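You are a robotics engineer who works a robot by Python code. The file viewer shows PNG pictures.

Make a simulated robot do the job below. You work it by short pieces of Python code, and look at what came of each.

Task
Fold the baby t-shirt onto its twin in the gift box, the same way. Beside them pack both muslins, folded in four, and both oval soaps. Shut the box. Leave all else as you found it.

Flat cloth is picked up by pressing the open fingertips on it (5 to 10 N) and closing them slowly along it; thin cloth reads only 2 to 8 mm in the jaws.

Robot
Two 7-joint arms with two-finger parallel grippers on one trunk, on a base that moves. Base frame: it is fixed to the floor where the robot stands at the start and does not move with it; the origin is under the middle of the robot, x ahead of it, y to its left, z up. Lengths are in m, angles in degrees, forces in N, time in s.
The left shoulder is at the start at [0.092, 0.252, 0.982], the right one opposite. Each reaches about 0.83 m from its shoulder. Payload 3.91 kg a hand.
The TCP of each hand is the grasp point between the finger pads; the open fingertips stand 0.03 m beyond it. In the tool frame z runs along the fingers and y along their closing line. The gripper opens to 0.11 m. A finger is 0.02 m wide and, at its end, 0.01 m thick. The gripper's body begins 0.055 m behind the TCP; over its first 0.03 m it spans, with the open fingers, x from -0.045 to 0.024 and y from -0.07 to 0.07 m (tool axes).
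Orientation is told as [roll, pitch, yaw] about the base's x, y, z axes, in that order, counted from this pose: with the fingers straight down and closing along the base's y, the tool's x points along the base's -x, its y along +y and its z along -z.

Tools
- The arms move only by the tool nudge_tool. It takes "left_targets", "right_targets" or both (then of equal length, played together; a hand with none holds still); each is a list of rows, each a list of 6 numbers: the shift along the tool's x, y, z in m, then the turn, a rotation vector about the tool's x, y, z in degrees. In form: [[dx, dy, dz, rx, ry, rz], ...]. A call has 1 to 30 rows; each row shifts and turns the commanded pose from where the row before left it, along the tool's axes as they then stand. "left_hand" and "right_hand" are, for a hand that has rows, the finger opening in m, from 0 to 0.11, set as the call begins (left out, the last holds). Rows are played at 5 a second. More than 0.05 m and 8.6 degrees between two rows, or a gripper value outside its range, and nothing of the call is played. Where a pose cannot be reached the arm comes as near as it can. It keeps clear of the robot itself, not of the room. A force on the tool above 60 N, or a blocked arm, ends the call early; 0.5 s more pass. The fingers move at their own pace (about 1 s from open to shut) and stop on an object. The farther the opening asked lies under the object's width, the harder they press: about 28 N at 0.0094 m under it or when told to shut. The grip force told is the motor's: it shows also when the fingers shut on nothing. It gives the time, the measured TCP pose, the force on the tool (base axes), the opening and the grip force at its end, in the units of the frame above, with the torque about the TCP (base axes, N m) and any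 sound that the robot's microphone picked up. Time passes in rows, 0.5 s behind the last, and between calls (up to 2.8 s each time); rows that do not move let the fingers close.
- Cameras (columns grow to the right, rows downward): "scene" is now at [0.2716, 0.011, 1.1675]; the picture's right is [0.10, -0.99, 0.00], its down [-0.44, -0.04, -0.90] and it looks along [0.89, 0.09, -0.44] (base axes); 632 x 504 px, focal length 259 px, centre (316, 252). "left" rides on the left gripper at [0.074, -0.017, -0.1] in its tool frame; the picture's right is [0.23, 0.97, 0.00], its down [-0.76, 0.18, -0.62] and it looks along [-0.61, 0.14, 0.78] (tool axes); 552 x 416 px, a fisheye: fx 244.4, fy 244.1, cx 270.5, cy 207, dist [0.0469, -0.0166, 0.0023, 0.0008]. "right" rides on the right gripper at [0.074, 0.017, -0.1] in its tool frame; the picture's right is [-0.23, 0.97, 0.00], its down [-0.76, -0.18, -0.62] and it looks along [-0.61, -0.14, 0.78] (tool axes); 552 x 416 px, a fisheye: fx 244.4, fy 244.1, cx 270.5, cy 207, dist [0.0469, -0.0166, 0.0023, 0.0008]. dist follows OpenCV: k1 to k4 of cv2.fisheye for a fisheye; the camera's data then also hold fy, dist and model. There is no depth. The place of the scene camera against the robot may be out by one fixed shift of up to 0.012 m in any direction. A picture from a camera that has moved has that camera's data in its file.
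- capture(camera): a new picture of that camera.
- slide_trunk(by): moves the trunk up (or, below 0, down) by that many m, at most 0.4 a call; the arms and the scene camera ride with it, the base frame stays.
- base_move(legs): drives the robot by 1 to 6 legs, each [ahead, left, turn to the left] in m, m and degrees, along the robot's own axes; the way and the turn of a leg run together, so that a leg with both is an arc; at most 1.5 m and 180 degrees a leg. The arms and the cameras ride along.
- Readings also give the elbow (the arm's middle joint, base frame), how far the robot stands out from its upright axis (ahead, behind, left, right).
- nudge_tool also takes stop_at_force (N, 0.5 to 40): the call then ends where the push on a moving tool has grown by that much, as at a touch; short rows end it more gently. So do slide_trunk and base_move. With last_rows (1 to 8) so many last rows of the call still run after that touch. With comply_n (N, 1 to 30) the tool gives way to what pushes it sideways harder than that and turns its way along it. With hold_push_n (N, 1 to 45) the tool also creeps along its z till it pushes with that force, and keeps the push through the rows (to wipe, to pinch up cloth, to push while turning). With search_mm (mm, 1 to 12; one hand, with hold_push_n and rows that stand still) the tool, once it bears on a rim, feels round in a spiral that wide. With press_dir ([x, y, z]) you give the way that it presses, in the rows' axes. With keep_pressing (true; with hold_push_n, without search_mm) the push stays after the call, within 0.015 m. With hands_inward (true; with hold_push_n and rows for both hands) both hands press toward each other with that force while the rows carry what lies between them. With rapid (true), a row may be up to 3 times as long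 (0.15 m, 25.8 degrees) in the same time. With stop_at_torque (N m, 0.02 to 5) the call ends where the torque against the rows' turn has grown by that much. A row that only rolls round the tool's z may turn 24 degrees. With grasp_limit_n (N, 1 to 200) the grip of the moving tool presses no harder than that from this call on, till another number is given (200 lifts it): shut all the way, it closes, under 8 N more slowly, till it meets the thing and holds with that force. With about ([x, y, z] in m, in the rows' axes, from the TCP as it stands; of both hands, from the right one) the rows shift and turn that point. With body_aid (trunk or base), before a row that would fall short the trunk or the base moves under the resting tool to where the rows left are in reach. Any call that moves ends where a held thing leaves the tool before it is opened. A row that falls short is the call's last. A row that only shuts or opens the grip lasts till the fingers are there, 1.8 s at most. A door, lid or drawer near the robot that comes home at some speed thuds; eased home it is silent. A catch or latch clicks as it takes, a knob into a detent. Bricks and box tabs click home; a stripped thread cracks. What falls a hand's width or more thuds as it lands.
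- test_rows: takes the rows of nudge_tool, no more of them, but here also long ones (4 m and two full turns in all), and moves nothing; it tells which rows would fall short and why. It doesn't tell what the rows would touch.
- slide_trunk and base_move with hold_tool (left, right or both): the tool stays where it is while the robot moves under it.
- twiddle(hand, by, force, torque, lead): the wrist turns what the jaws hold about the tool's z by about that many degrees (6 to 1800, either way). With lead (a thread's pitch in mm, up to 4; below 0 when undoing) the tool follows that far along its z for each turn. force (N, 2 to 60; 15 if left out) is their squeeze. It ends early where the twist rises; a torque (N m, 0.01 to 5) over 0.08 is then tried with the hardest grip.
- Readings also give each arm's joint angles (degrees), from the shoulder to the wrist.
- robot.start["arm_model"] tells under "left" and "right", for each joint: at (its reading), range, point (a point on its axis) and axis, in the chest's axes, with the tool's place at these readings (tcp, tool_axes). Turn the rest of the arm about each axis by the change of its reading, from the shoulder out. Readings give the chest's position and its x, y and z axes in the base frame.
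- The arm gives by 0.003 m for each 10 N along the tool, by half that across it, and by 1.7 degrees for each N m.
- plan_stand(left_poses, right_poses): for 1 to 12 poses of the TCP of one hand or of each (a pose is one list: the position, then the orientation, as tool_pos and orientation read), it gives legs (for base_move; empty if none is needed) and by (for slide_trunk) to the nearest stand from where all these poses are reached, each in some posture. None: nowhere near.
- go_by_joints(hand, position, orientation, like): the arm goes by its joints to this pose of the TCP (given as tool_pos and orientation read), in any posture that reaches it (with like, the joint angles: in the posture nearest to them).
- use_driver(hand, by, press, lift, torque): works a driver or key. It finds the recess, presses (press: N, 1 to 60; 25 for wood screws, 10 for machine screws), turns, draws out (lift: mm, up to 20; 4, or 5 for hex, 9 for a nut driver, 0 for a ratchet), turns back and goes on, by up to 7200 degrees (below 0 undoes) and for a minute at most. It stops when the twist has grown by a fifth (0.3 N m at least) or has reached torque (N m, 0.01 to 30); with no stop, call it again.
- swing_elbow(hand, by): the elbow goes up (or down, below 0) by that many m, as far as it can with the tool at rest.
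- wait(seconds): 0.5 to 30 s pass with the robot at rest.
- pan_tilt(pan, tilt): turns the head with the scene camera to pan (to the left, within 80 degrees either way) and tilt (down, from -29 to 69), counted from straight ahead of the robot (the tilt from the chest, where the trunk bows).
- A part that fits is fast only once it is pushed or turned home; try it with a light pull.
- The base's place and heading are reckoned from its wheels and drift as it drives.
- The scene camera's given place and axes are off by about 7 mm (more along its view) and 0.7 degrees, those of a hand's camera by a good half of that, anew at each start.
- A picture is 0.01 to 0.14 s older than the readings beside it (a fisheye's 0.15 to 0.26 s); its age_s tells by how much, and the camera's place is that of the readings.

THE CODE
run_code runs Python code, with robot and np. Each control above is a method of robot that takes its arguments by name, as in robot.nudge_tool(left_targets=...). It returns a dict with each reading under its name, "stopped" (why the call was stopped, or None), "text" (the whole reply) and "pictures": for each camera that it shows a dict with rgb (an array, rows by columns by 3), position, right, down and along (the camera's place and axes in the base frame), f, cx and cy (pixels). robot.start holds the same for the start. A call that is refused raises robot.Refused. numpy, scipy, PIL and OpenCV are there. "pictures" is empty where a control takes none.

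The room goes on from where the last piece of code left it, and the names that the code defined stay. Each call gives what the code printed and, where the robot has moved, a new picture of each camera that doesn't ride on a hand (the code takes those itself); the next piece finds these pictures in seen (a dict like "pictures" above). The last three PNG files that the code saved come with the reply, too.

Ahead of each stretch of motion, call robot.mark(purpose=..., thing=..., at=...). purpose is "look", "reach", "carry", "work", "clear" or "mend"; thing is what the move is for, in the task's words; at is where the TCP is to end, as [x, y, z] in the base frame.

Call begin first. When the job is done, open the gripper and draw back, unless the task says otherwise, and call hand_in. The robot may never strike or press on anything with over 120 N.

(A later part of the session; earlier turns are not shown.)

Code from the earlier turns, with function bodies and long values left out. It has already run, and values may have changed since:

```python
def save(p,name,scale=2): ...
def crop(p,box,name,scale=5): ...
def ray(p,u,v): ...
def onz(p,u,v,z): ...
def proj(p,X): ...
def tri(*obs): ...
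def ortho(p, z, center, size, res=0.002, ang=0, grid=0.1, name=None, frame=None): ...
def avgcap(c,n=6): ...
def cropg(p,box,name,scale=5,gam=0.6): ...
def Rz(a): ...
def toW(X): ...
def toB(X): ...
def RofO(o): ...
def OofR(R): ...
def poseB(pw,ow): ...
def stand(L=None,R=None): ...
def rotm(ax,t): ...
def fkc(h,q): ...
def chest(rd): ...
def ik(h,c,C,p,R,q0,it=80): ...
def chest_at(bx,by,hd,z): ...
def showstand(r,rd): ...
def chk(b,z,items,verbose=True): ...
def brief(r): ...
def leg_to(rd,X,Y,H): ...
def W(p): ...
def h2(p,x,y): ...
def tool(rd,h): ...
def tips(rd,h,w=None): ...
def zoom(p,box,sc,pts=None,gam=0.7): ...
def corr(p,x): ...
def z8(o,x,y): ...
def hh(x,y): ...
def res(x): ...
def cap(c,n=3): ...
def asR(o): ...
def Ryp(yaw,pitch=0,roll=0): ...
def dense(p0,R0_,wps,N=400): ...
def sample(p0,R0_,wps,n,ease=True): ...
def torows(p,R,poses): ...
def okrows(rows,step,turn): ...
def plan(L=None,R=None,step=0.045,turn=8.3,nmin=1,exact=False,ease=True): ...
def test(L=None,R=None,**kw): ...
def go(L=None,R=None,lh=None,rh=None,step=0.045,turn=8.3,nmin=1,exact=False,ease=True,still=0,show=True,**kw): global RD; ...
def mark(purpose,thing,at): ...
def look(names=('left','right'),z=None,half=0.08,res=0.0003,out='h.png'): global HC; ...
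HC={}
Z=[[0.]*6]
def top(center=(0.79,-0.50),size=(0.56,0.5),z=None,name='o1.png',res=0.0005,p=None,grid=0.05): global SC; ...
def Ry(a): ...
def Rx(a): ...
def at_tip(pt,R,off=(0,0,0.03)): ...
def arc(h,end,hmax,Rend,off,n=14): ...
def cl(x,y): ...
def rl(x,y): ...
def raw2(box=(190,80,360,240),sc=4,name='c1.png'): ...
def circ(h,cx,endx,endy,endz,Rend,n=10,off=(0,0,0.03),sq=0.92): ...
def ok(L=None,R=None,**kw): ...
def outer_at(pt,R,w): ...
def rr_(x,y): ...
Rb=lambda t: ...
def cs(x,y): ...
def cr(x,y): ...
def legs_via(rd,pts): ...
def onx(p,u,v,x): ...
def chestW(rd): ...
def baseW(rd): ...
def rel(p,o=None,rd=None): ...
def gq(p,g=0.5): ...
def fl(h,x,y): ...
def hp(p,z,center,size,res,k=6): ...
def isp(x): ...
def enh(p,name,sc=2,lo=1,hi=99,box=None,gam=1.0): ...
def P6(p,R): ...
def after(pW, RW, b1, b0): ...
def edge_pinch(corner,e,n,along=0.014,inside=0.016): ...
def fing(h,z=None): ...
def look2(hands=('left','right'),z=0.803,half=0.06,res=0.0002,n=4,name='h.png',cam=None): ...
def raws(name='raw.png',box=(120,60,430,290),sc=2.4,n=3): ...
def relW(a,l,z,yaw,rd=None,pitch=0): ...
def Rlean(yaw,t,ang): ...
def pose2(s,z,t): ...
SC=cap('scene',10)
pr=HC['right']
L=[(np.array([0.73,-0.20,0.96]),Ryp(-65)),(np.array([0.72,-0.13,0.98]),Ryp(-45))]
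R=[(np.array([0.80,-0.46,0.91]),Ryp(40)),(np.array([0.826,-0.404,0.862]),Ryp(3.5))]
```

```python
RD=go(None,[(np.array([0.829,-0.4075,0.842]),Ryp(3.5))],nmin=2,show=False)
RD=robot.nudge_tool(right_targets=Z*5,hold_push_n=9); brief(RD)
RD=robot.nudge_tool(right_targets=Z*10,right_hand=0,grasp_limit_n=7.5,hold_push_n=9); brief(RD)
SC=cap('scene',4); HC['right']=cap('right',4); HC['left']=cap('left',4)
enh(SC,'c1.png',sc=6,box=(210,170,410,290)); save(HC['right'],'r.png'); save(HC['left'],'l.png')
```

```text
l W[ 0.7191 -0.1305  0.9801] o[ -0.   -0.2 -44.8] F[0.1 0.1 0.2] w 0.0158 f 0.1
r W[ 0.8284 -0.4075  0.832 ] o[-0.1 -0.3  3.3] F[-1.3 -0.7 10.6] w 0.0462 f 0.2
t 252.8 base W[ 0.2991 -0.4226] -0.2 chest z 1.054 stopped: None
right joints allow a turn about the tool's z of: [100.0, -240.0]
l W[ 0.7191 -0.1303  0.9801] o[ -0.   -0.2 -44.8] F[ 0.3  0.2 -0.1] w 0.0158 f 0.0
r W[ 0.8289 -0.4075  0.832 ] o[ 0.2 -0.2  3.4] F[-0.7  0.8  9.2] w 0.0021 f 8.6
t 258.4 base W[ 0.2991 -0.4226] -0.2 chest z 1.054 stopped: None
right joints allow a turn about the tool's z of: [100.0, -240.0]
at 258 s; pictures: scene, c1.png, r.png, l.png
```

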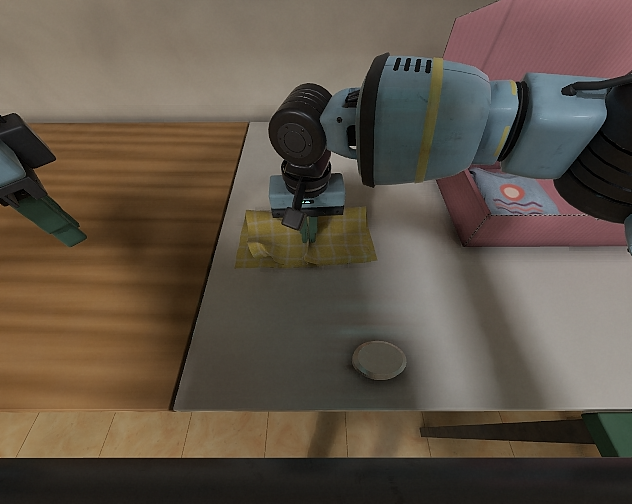

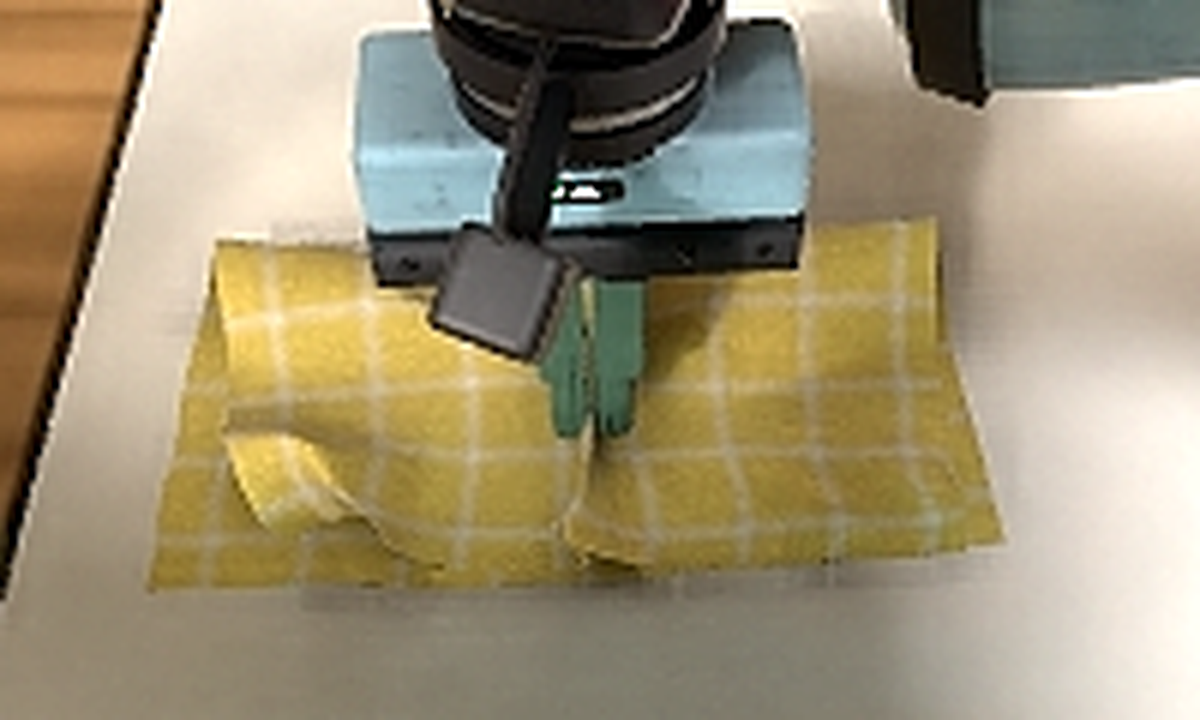

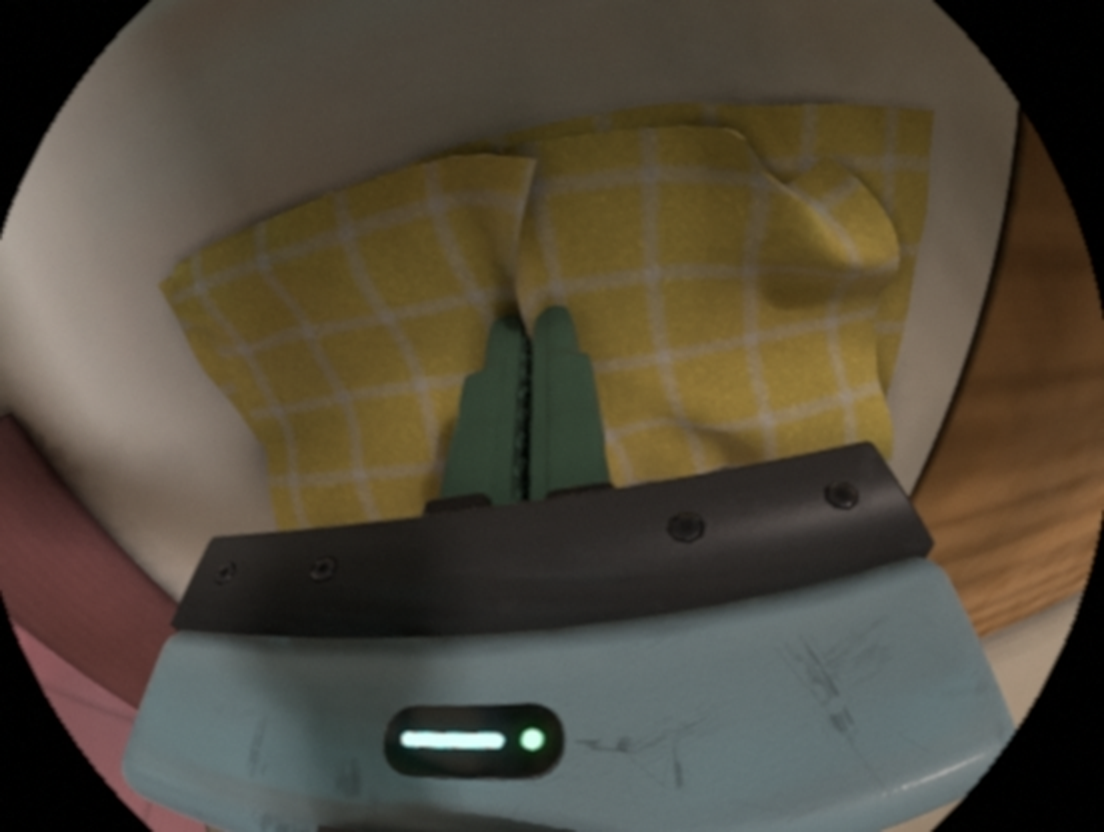

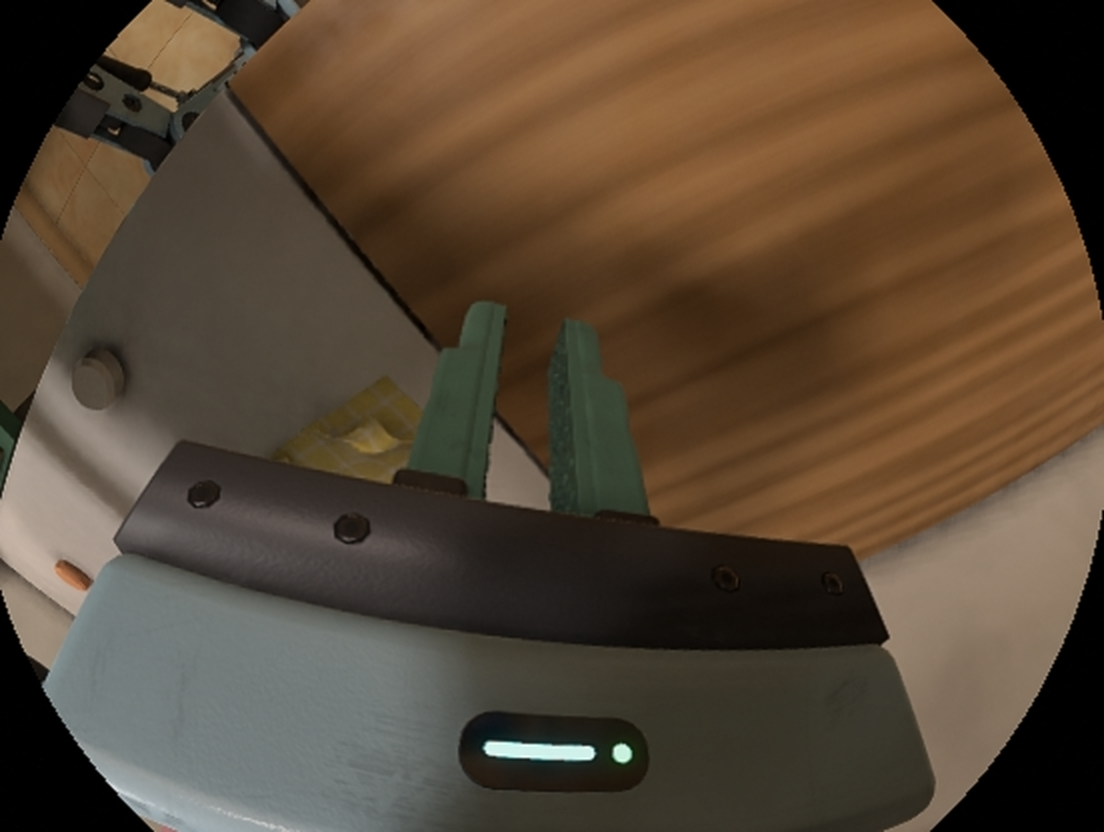

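```python
Rm_=Rx(-47)@Ryp(0)
def lowtip(pt,R,w,s=1): return at_tip(np.array(pt),R,off=(0,s*(w/2+0.008),0.03))
wl=0.036
L=[(np.array([0.77,-0.17,0.92]),Rx(-25)@Ryp(-20)),lowtip([0.812,-0.245,0.818],Rm_,wl)]
if ok(L,None):
    mark('mend','yellow muslin',L[-1][0])
    RD=go(L,None,lh=wl)
    SC=cap('scene',6); HC['right']=cap('right',6); HC['left']=cap('left',6)
    enh(SC,'c1.png',sc=10,box=(200,190,330,285)); enh(HC['right'],'r.png',sc=5,box=(300,20,540,240)); enh(HC['left'],'l.png',sc=4,box=(60,20,400,260))
```

```text
l W[ 0.8114 -0.2407  0.8565] o[-47.    0.2  -0.1] F[-0.   0.1 -0.2] w 0.0357 f 0.0
r W[ 0.8289 -0.4075  0.832 ] o[ 0.2 -0.2  3.4] F[-0.9  0.3  9.2] w 0.0021 f 9.3
t 261.0 base W[ 0.2991 -0.4226] -0.2 chest z 1.054 stopped: None
left joints allow a turn about the tool's z of: [210.0, -170.0]
at 261 s; pictures: scene, c1.png, r.png, l.png
```

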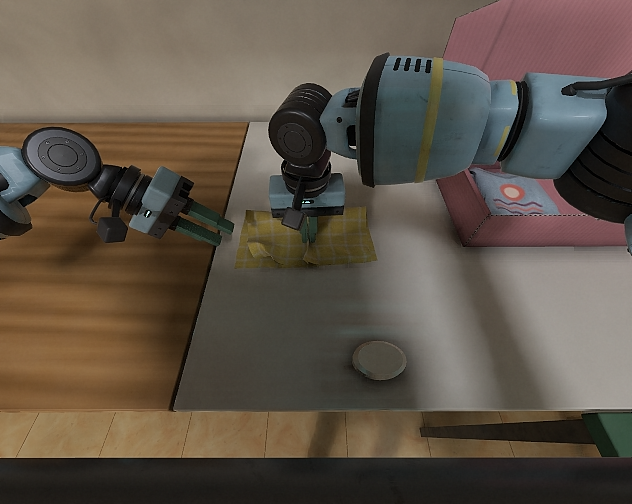

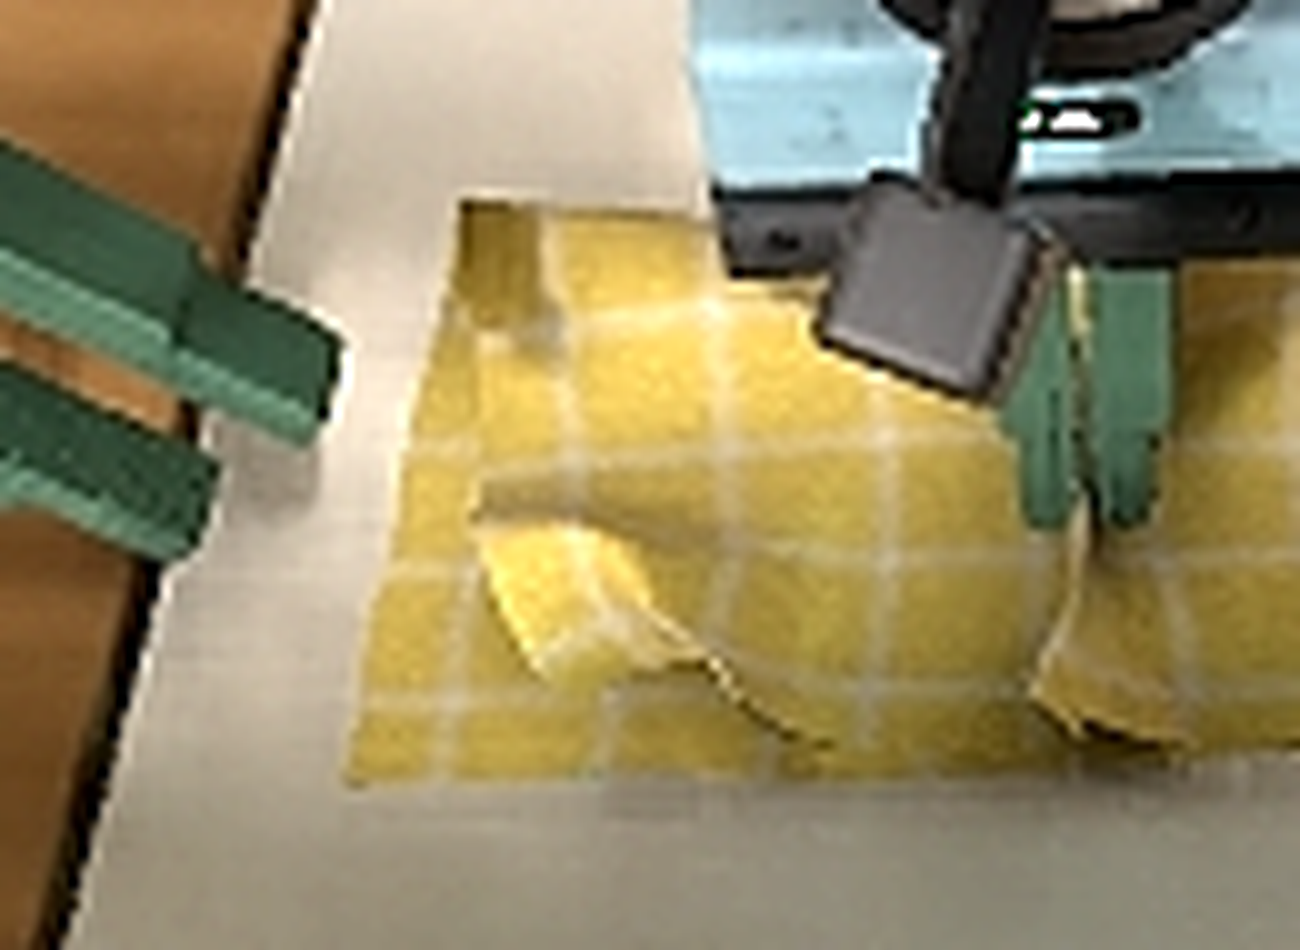

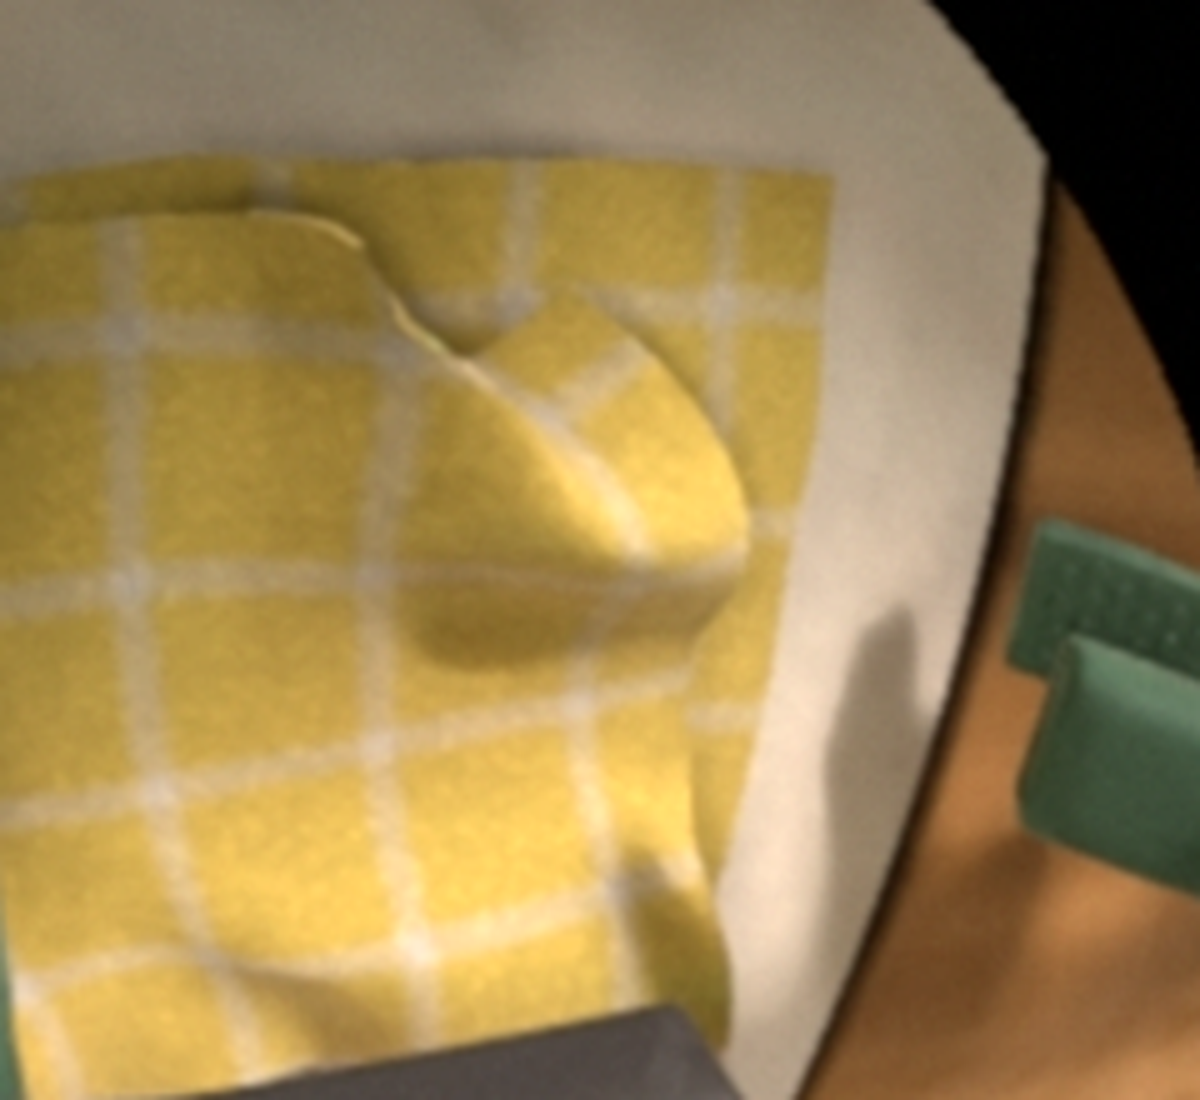

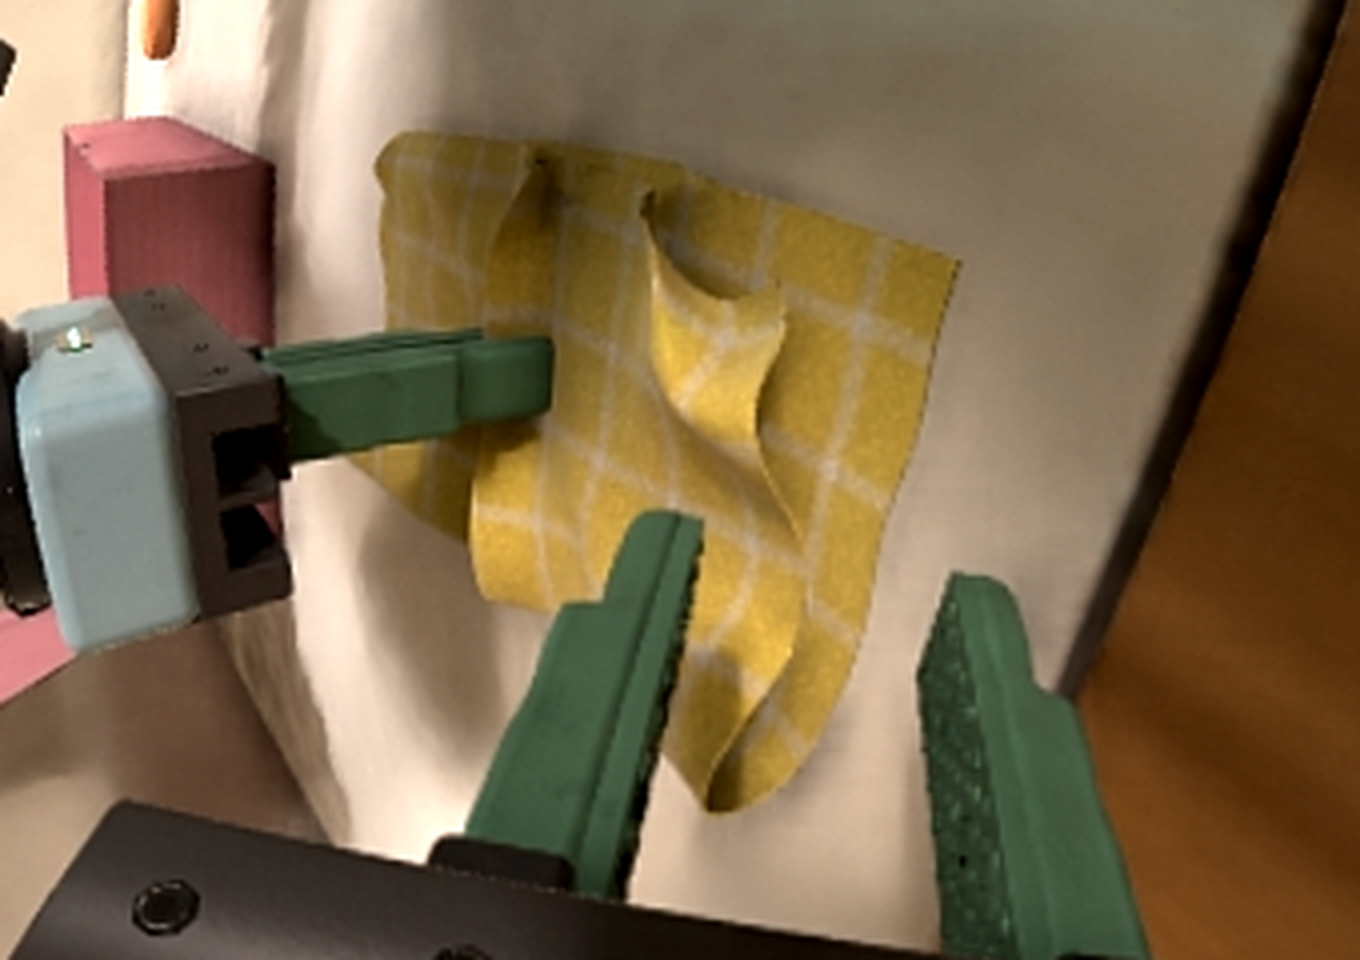

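```python
brief(RD)
pl,pr=HC['left'],HC['right']
tip_=tri((pr,415,77.6),(pl,255.5,90.5)); print('tip',tip_)
print('tip on z',onz(pl,255.5,90.5,0.807),onz(pr,415,77.6,0.807))
print('line x',tri((pr,300+565/5,20+410/5),(pl,60+685/4,20+405/4)))
print('side line end',tri((pr,300+645/5,20+345/5),(pl,60+775/4,20+340/4)))
print('lower corner',tri((pr,300+833/5,20+175/5),(pl,60+962/4,20+262/4)),onz(pl,60+962/4,20+262/4,0.805))
print('rim',tri((pr,300+360/5,20+245/5),(pl,60+645/4,20+205/4)))
```

```text
l W[ 0.8114 -0.2407  0.8565] o[-47.    0.2  -0.1] F[-0.   0.1 -0.2] w 0.0357 f 0.0
r W[ 0.8289 -0.4075  0.832 ] o[ 0.2 -0.2  3.4] F[-0.9  0.3  9.2] w 0.0021 f 9.3
t 261.0 base W[ 0.2991 -0.4226] -0.2 chest z 1.054 stopped: None
left joints allow a turn about the tool's z of: [210.0, -170.0]
tip (array([ 0.7795, -0.3185,  0.8039]), [0.0008, 0.0008])
tip on z [ 0.7777 -0.315   0.807 ] [ 0.7797 -0.3202  0.807 ]
line x (array([ 0.7984, -0.3233,  0.816 ]), [0.0072, 0.0072])
side line end (array([ 0.7869, -0.3113,  0.8088]), [0.0012, 0.0012])
lower corner (array([ 0.7638, -0.2799,  0.8014]), [0.0012, 0.0012]) [ 0.7619 -0.2771  0.805 ]
rim (array([ 0.7722, -0.3496,  0.8169]), [0.0011, 0.0011])
at 261 s; pictures: none, as the robot has not moved
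```

```python
L=[lowtip(p,Rm_,wl) for p in ([0.802,-0.29,0.834],[0.797,-0.326,0.830],[0.792,-0.324,0.817],[0.786,-0.319,0.808])]
def rowsW(h,d,n):
    p,R=tool(RD,h); return [list(map(float,R.T@np.array(d)/n))+[0,0,0]]*n
def downT(h):
    p,R=tool(RD,h); return list(map(float,R.T@np.array([0,0,-1.0])))
if ok(L,None):
    RD=go(L,None,step=0.015,show=False)
    RD=robot.nudge_tool(left_targets=Z*3+rowsW('left',[-0.010,0.012,0],3),hold_push_n=3,press_dir=downT('left')); brief(RD)
    SC=cap('scene',6); HC['right']=cap('right',6); HC['left']=cap('left',6)
    enh(SC,'c1.png',sc=10,box=(200,190,330,285)); enh(HC['right'],'r.png',sc=5,box=(300,20,540,240)); enh(HC['left'],'l.png',sc=4,box=(60,20,400,260))
```

```text
l W[ 0.777  -0.3029  0.8462] o[-47.   -0.2  -0. ] F[ 0.9 -1.1  2.9] w 0.0352 f 0.0
r W[ 0.8289 -0.4075  0.832 ] o[ 0.2 -0.2  3.4] F[-0.9  0.6  9.8] w 0.0021 f 8.7
t 265.8 base W[ 0.2991 -0.4226] -0.2 chest z 1.054 stopped: None
left joints allow a turn about the tool's z of: [220.0, -160.0]
at 266 s; pictures: scene, c1.png, r.png, l.png
```

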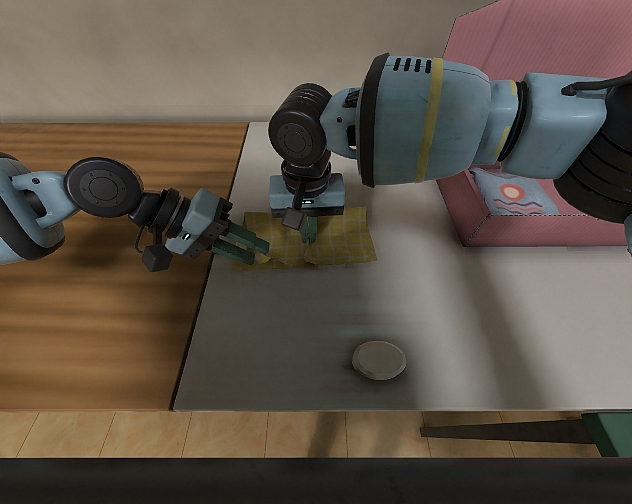

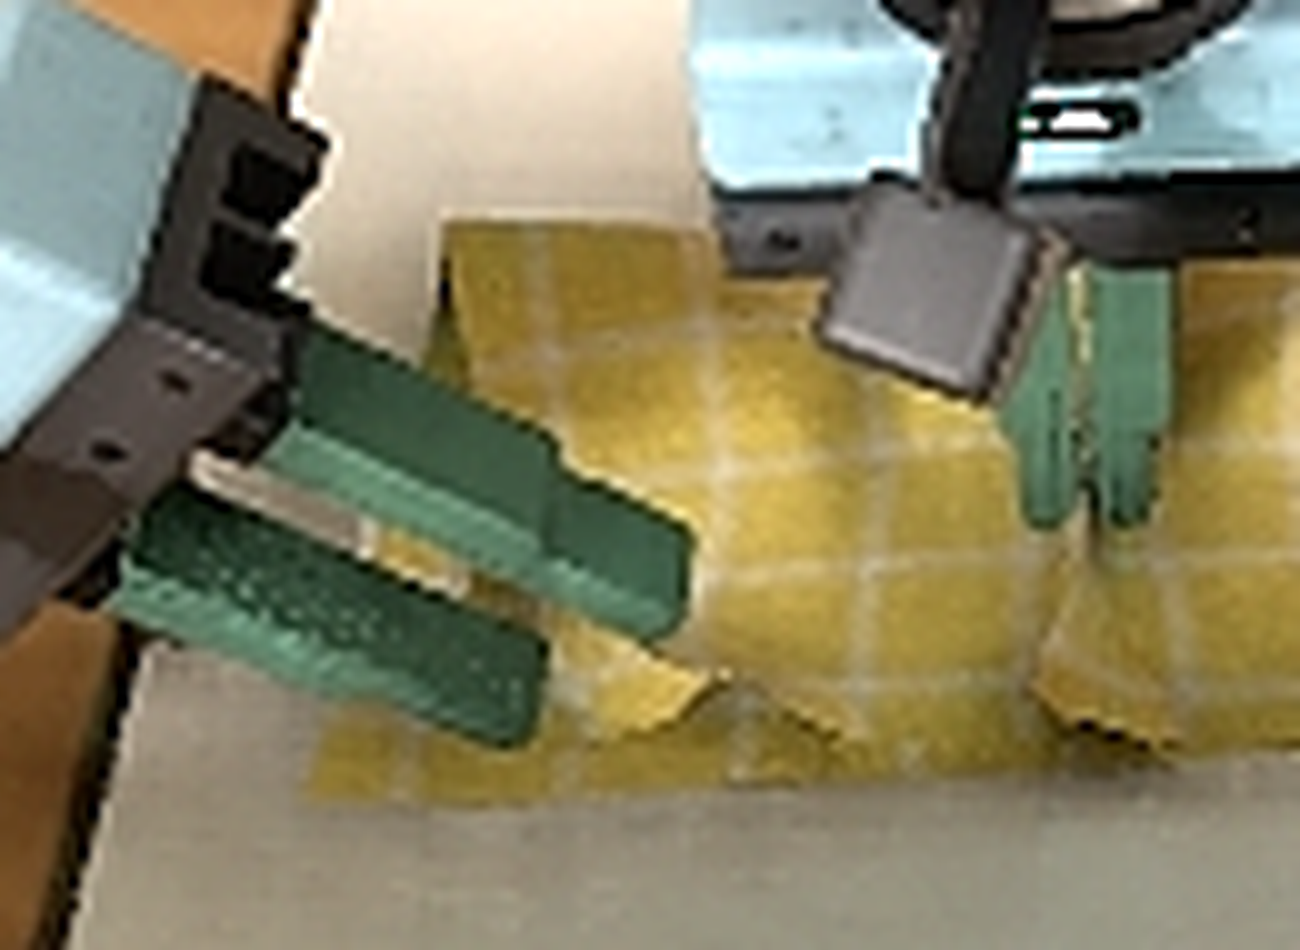

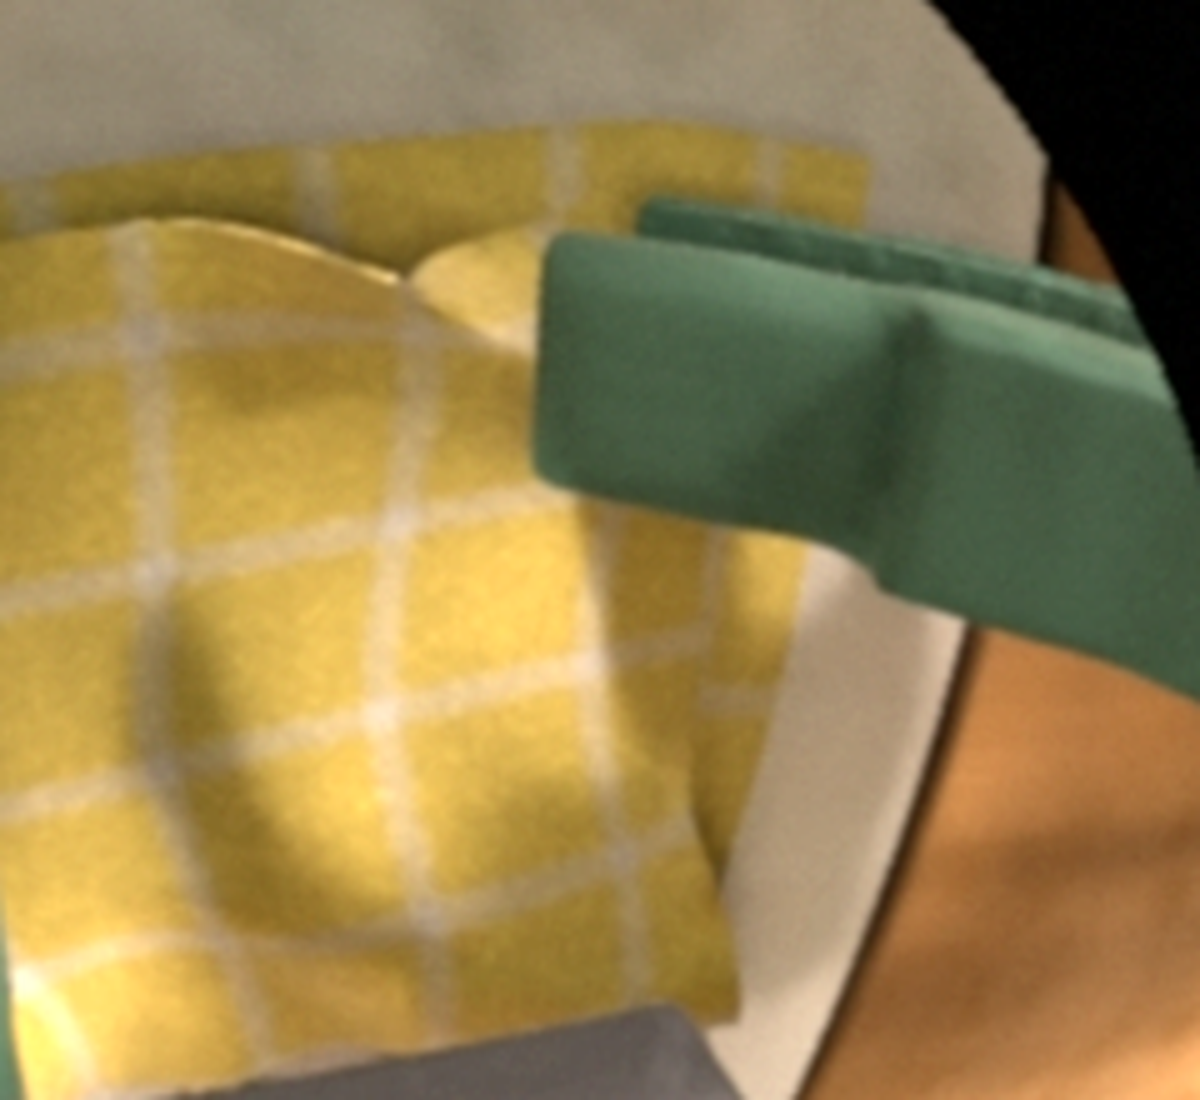

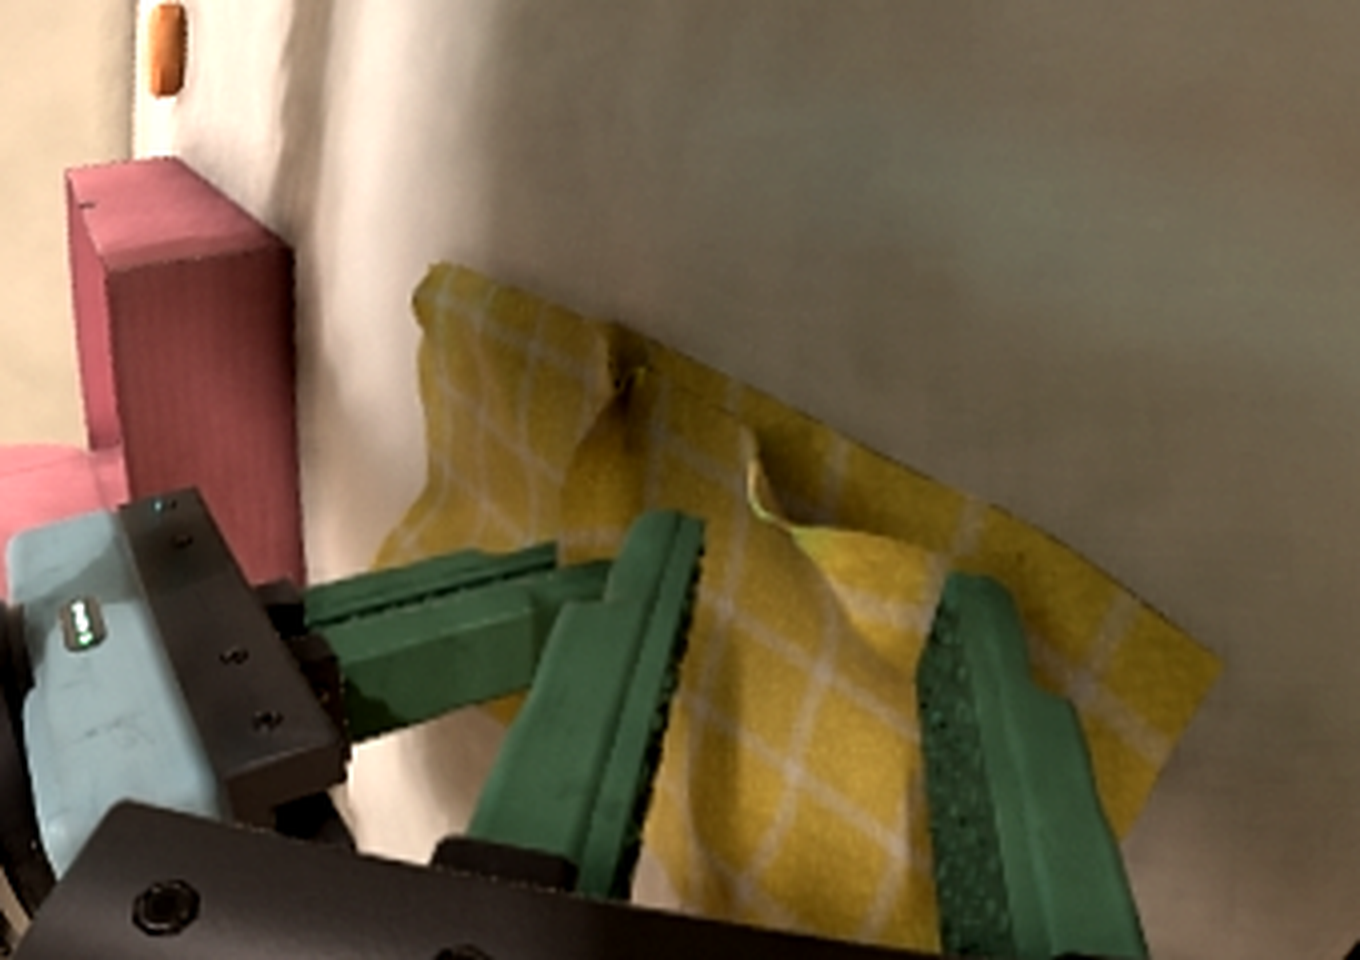

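```python
RD=robot.nudge_tool(left_targets=rowsW('left',[-0.002,0.012,0],3),hold_push_n=3,press_dir=downT('left'))
RD=robot.nudge_tool(left_targets=Z+rowsW('left',[-0.001,0.016,0],4),right_targets=Z*5,right_hand=0.044); brief(RD)
SC=cap('scene',6); HC['right']=cap('right',6); HC['left']=cap('left',6)
enh(SC,'c1.png',sc=7,box=(200,190,400,285)); save(HC['right'],'r.png'); enh(HC['left'],'l.png',sc=4,box=(60,20,400,260))
```

```text
l W[ 0.7742 -0.276   0.846 ] o[-47.1  -0.2  -0.1] F[ 0.1 -2.3  4.1] w 0.0350 f 0.0
r W[ 0.8292 -0.4074  0.8324] o[ 0.2 -0.3  3.4] F[-0.8  1.4  2.3] w 0.0443 f 0.0
t 273.6 base W[ 0.2991 -0.4226] -0.2 chest z 1.054 stopped: None
left joints allow a turn about the tool's z of: [220.0, -160.0]
right joints allow a turn about the tool's z of: [100.0, -240.0]
at 274 s; pictures: scene, c1.png, r.png, l.png
```

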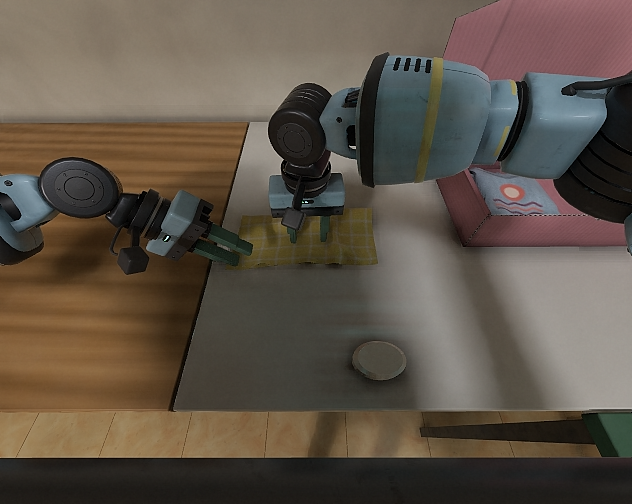

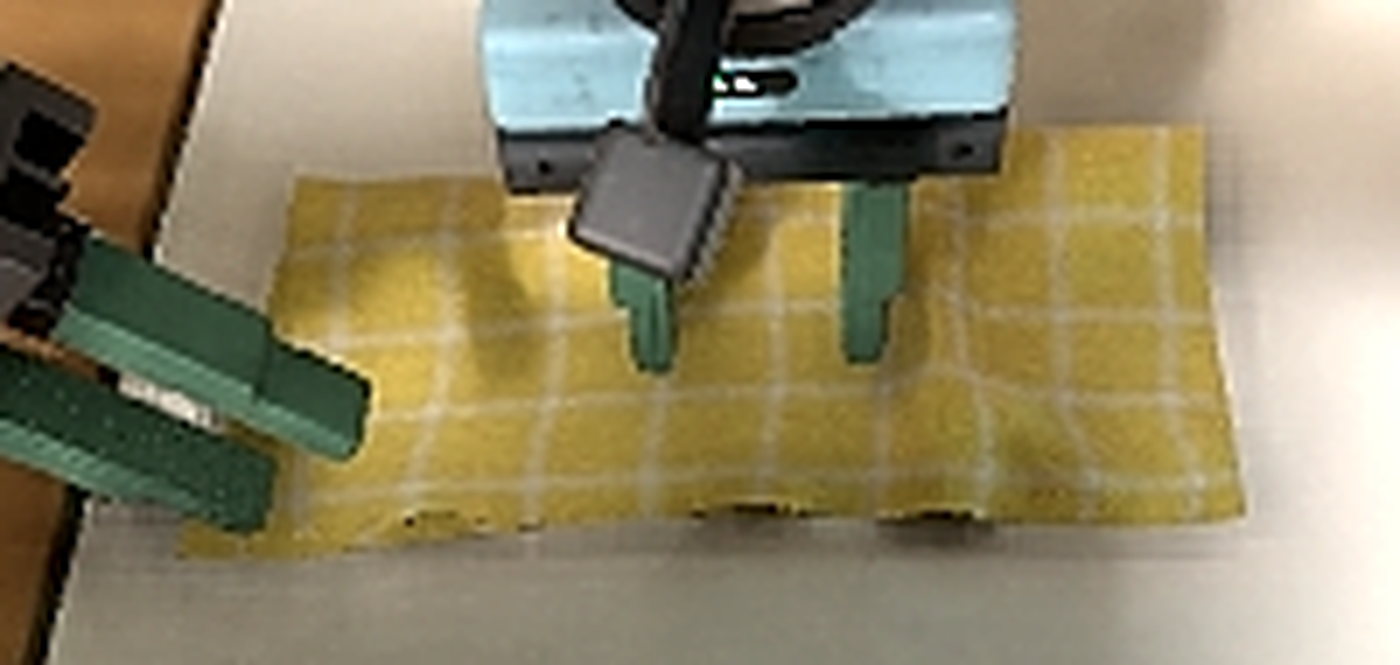

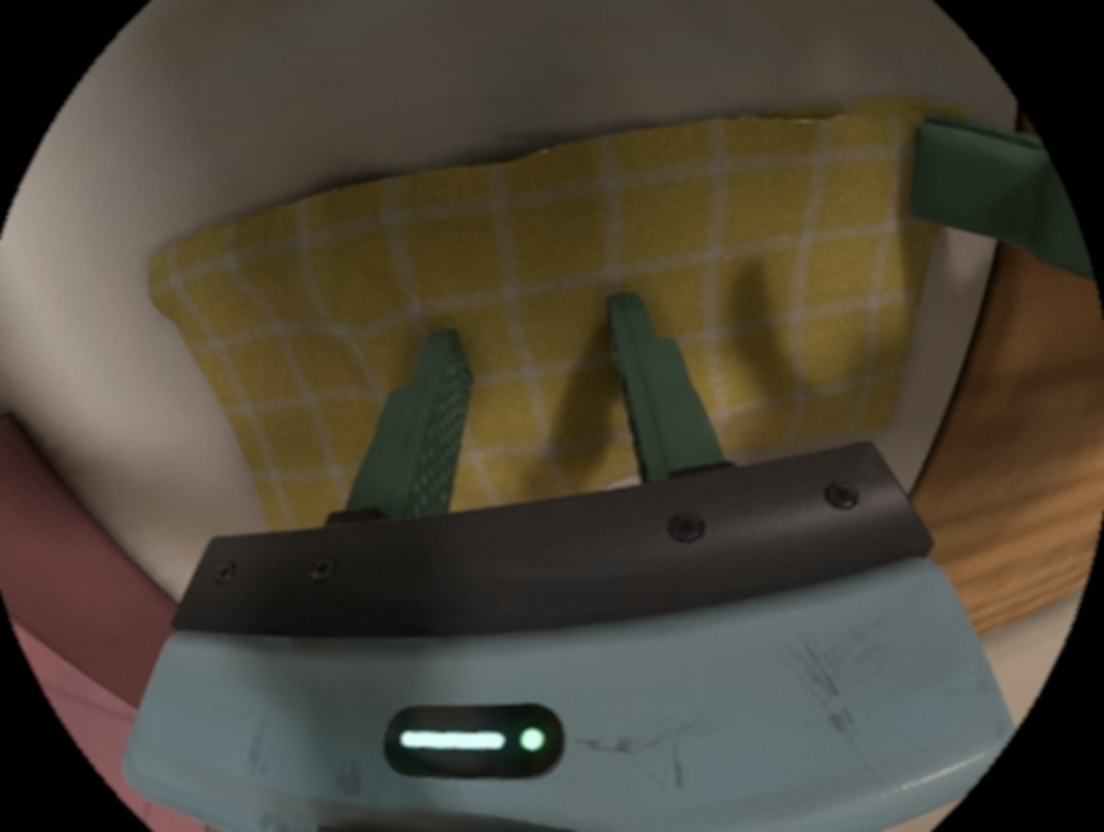

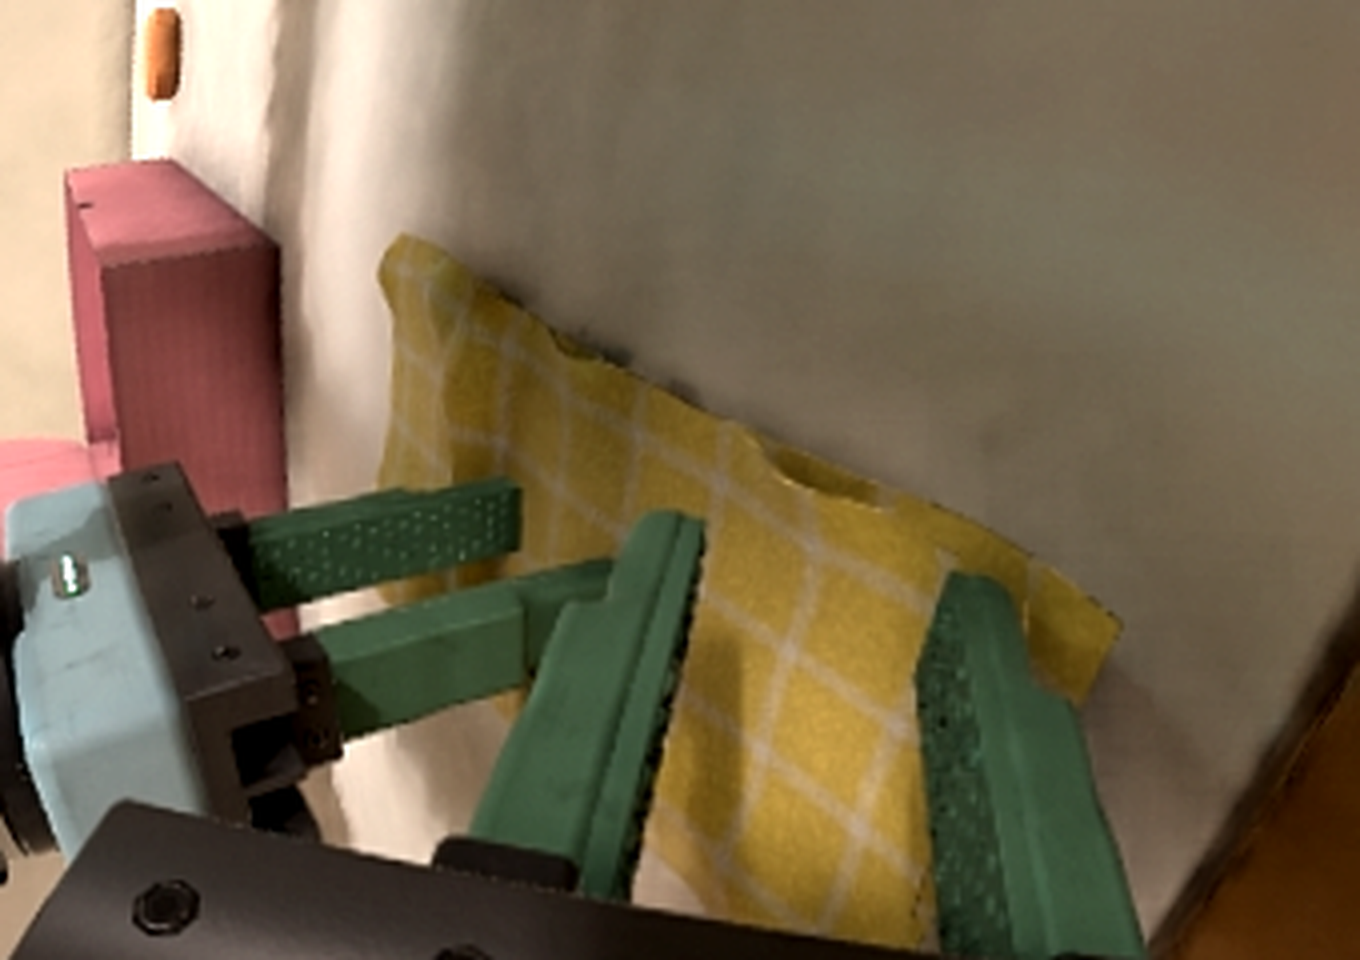

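```python
pL,RL=tool(RD,'left'); pR,RR=tool(RD,'right')
L=[(pL+[0,0.002,0.02],RL),(np.array([0.80,-0.21,0.90]),Rx(-20)@Ryp(2)),(np.array([0.815,-0.195,0.885]),Rx(-5)@Ryp(2))]
R=[(pR+[0,0,0.03],RR),(np.array([0.79,-0.52,0.93]),Ryp(0)),(np.array([0.73,-0.63,0.97]),Ryp(0))]
if ok(L,R):
    mark('reach','yellow muslin',[0.815,-0.285,0.885])
    RD=go(L,R,lh=0.038,rh=0.04,show=False)
    RD=robot.base_move(legs=legs_via(RD,[(0.30,-0.51,0)])); brief(RD)
    SC=cap('scene',6)
    ortho(SC,0.807,(0.83,-0.41),(0.24,0.36),res=0.0003,grid=0.02,name='o1.png')
    look2(hands=('left',),z=0.806,half=0.1,res=0.00025)
```

```text
l W[ 0.8154 -0.2824  0.8837] o[-5.   0.3  2.3] F[ 0.2 -0.2  0.1] w 0.0378 f 0.1
r W[ 0.7312 -0.7183  0.9663] o[-0.4  0.4  0.1] F[-0.8 -0.  -0.5] w 0.0412 f 0.0
t 278.1 base W[ 0.2984 -0.514 ] 0.1 chest z 1.054 stopped: None
at 278 s; pictures: scene, o1.png, h.png
```

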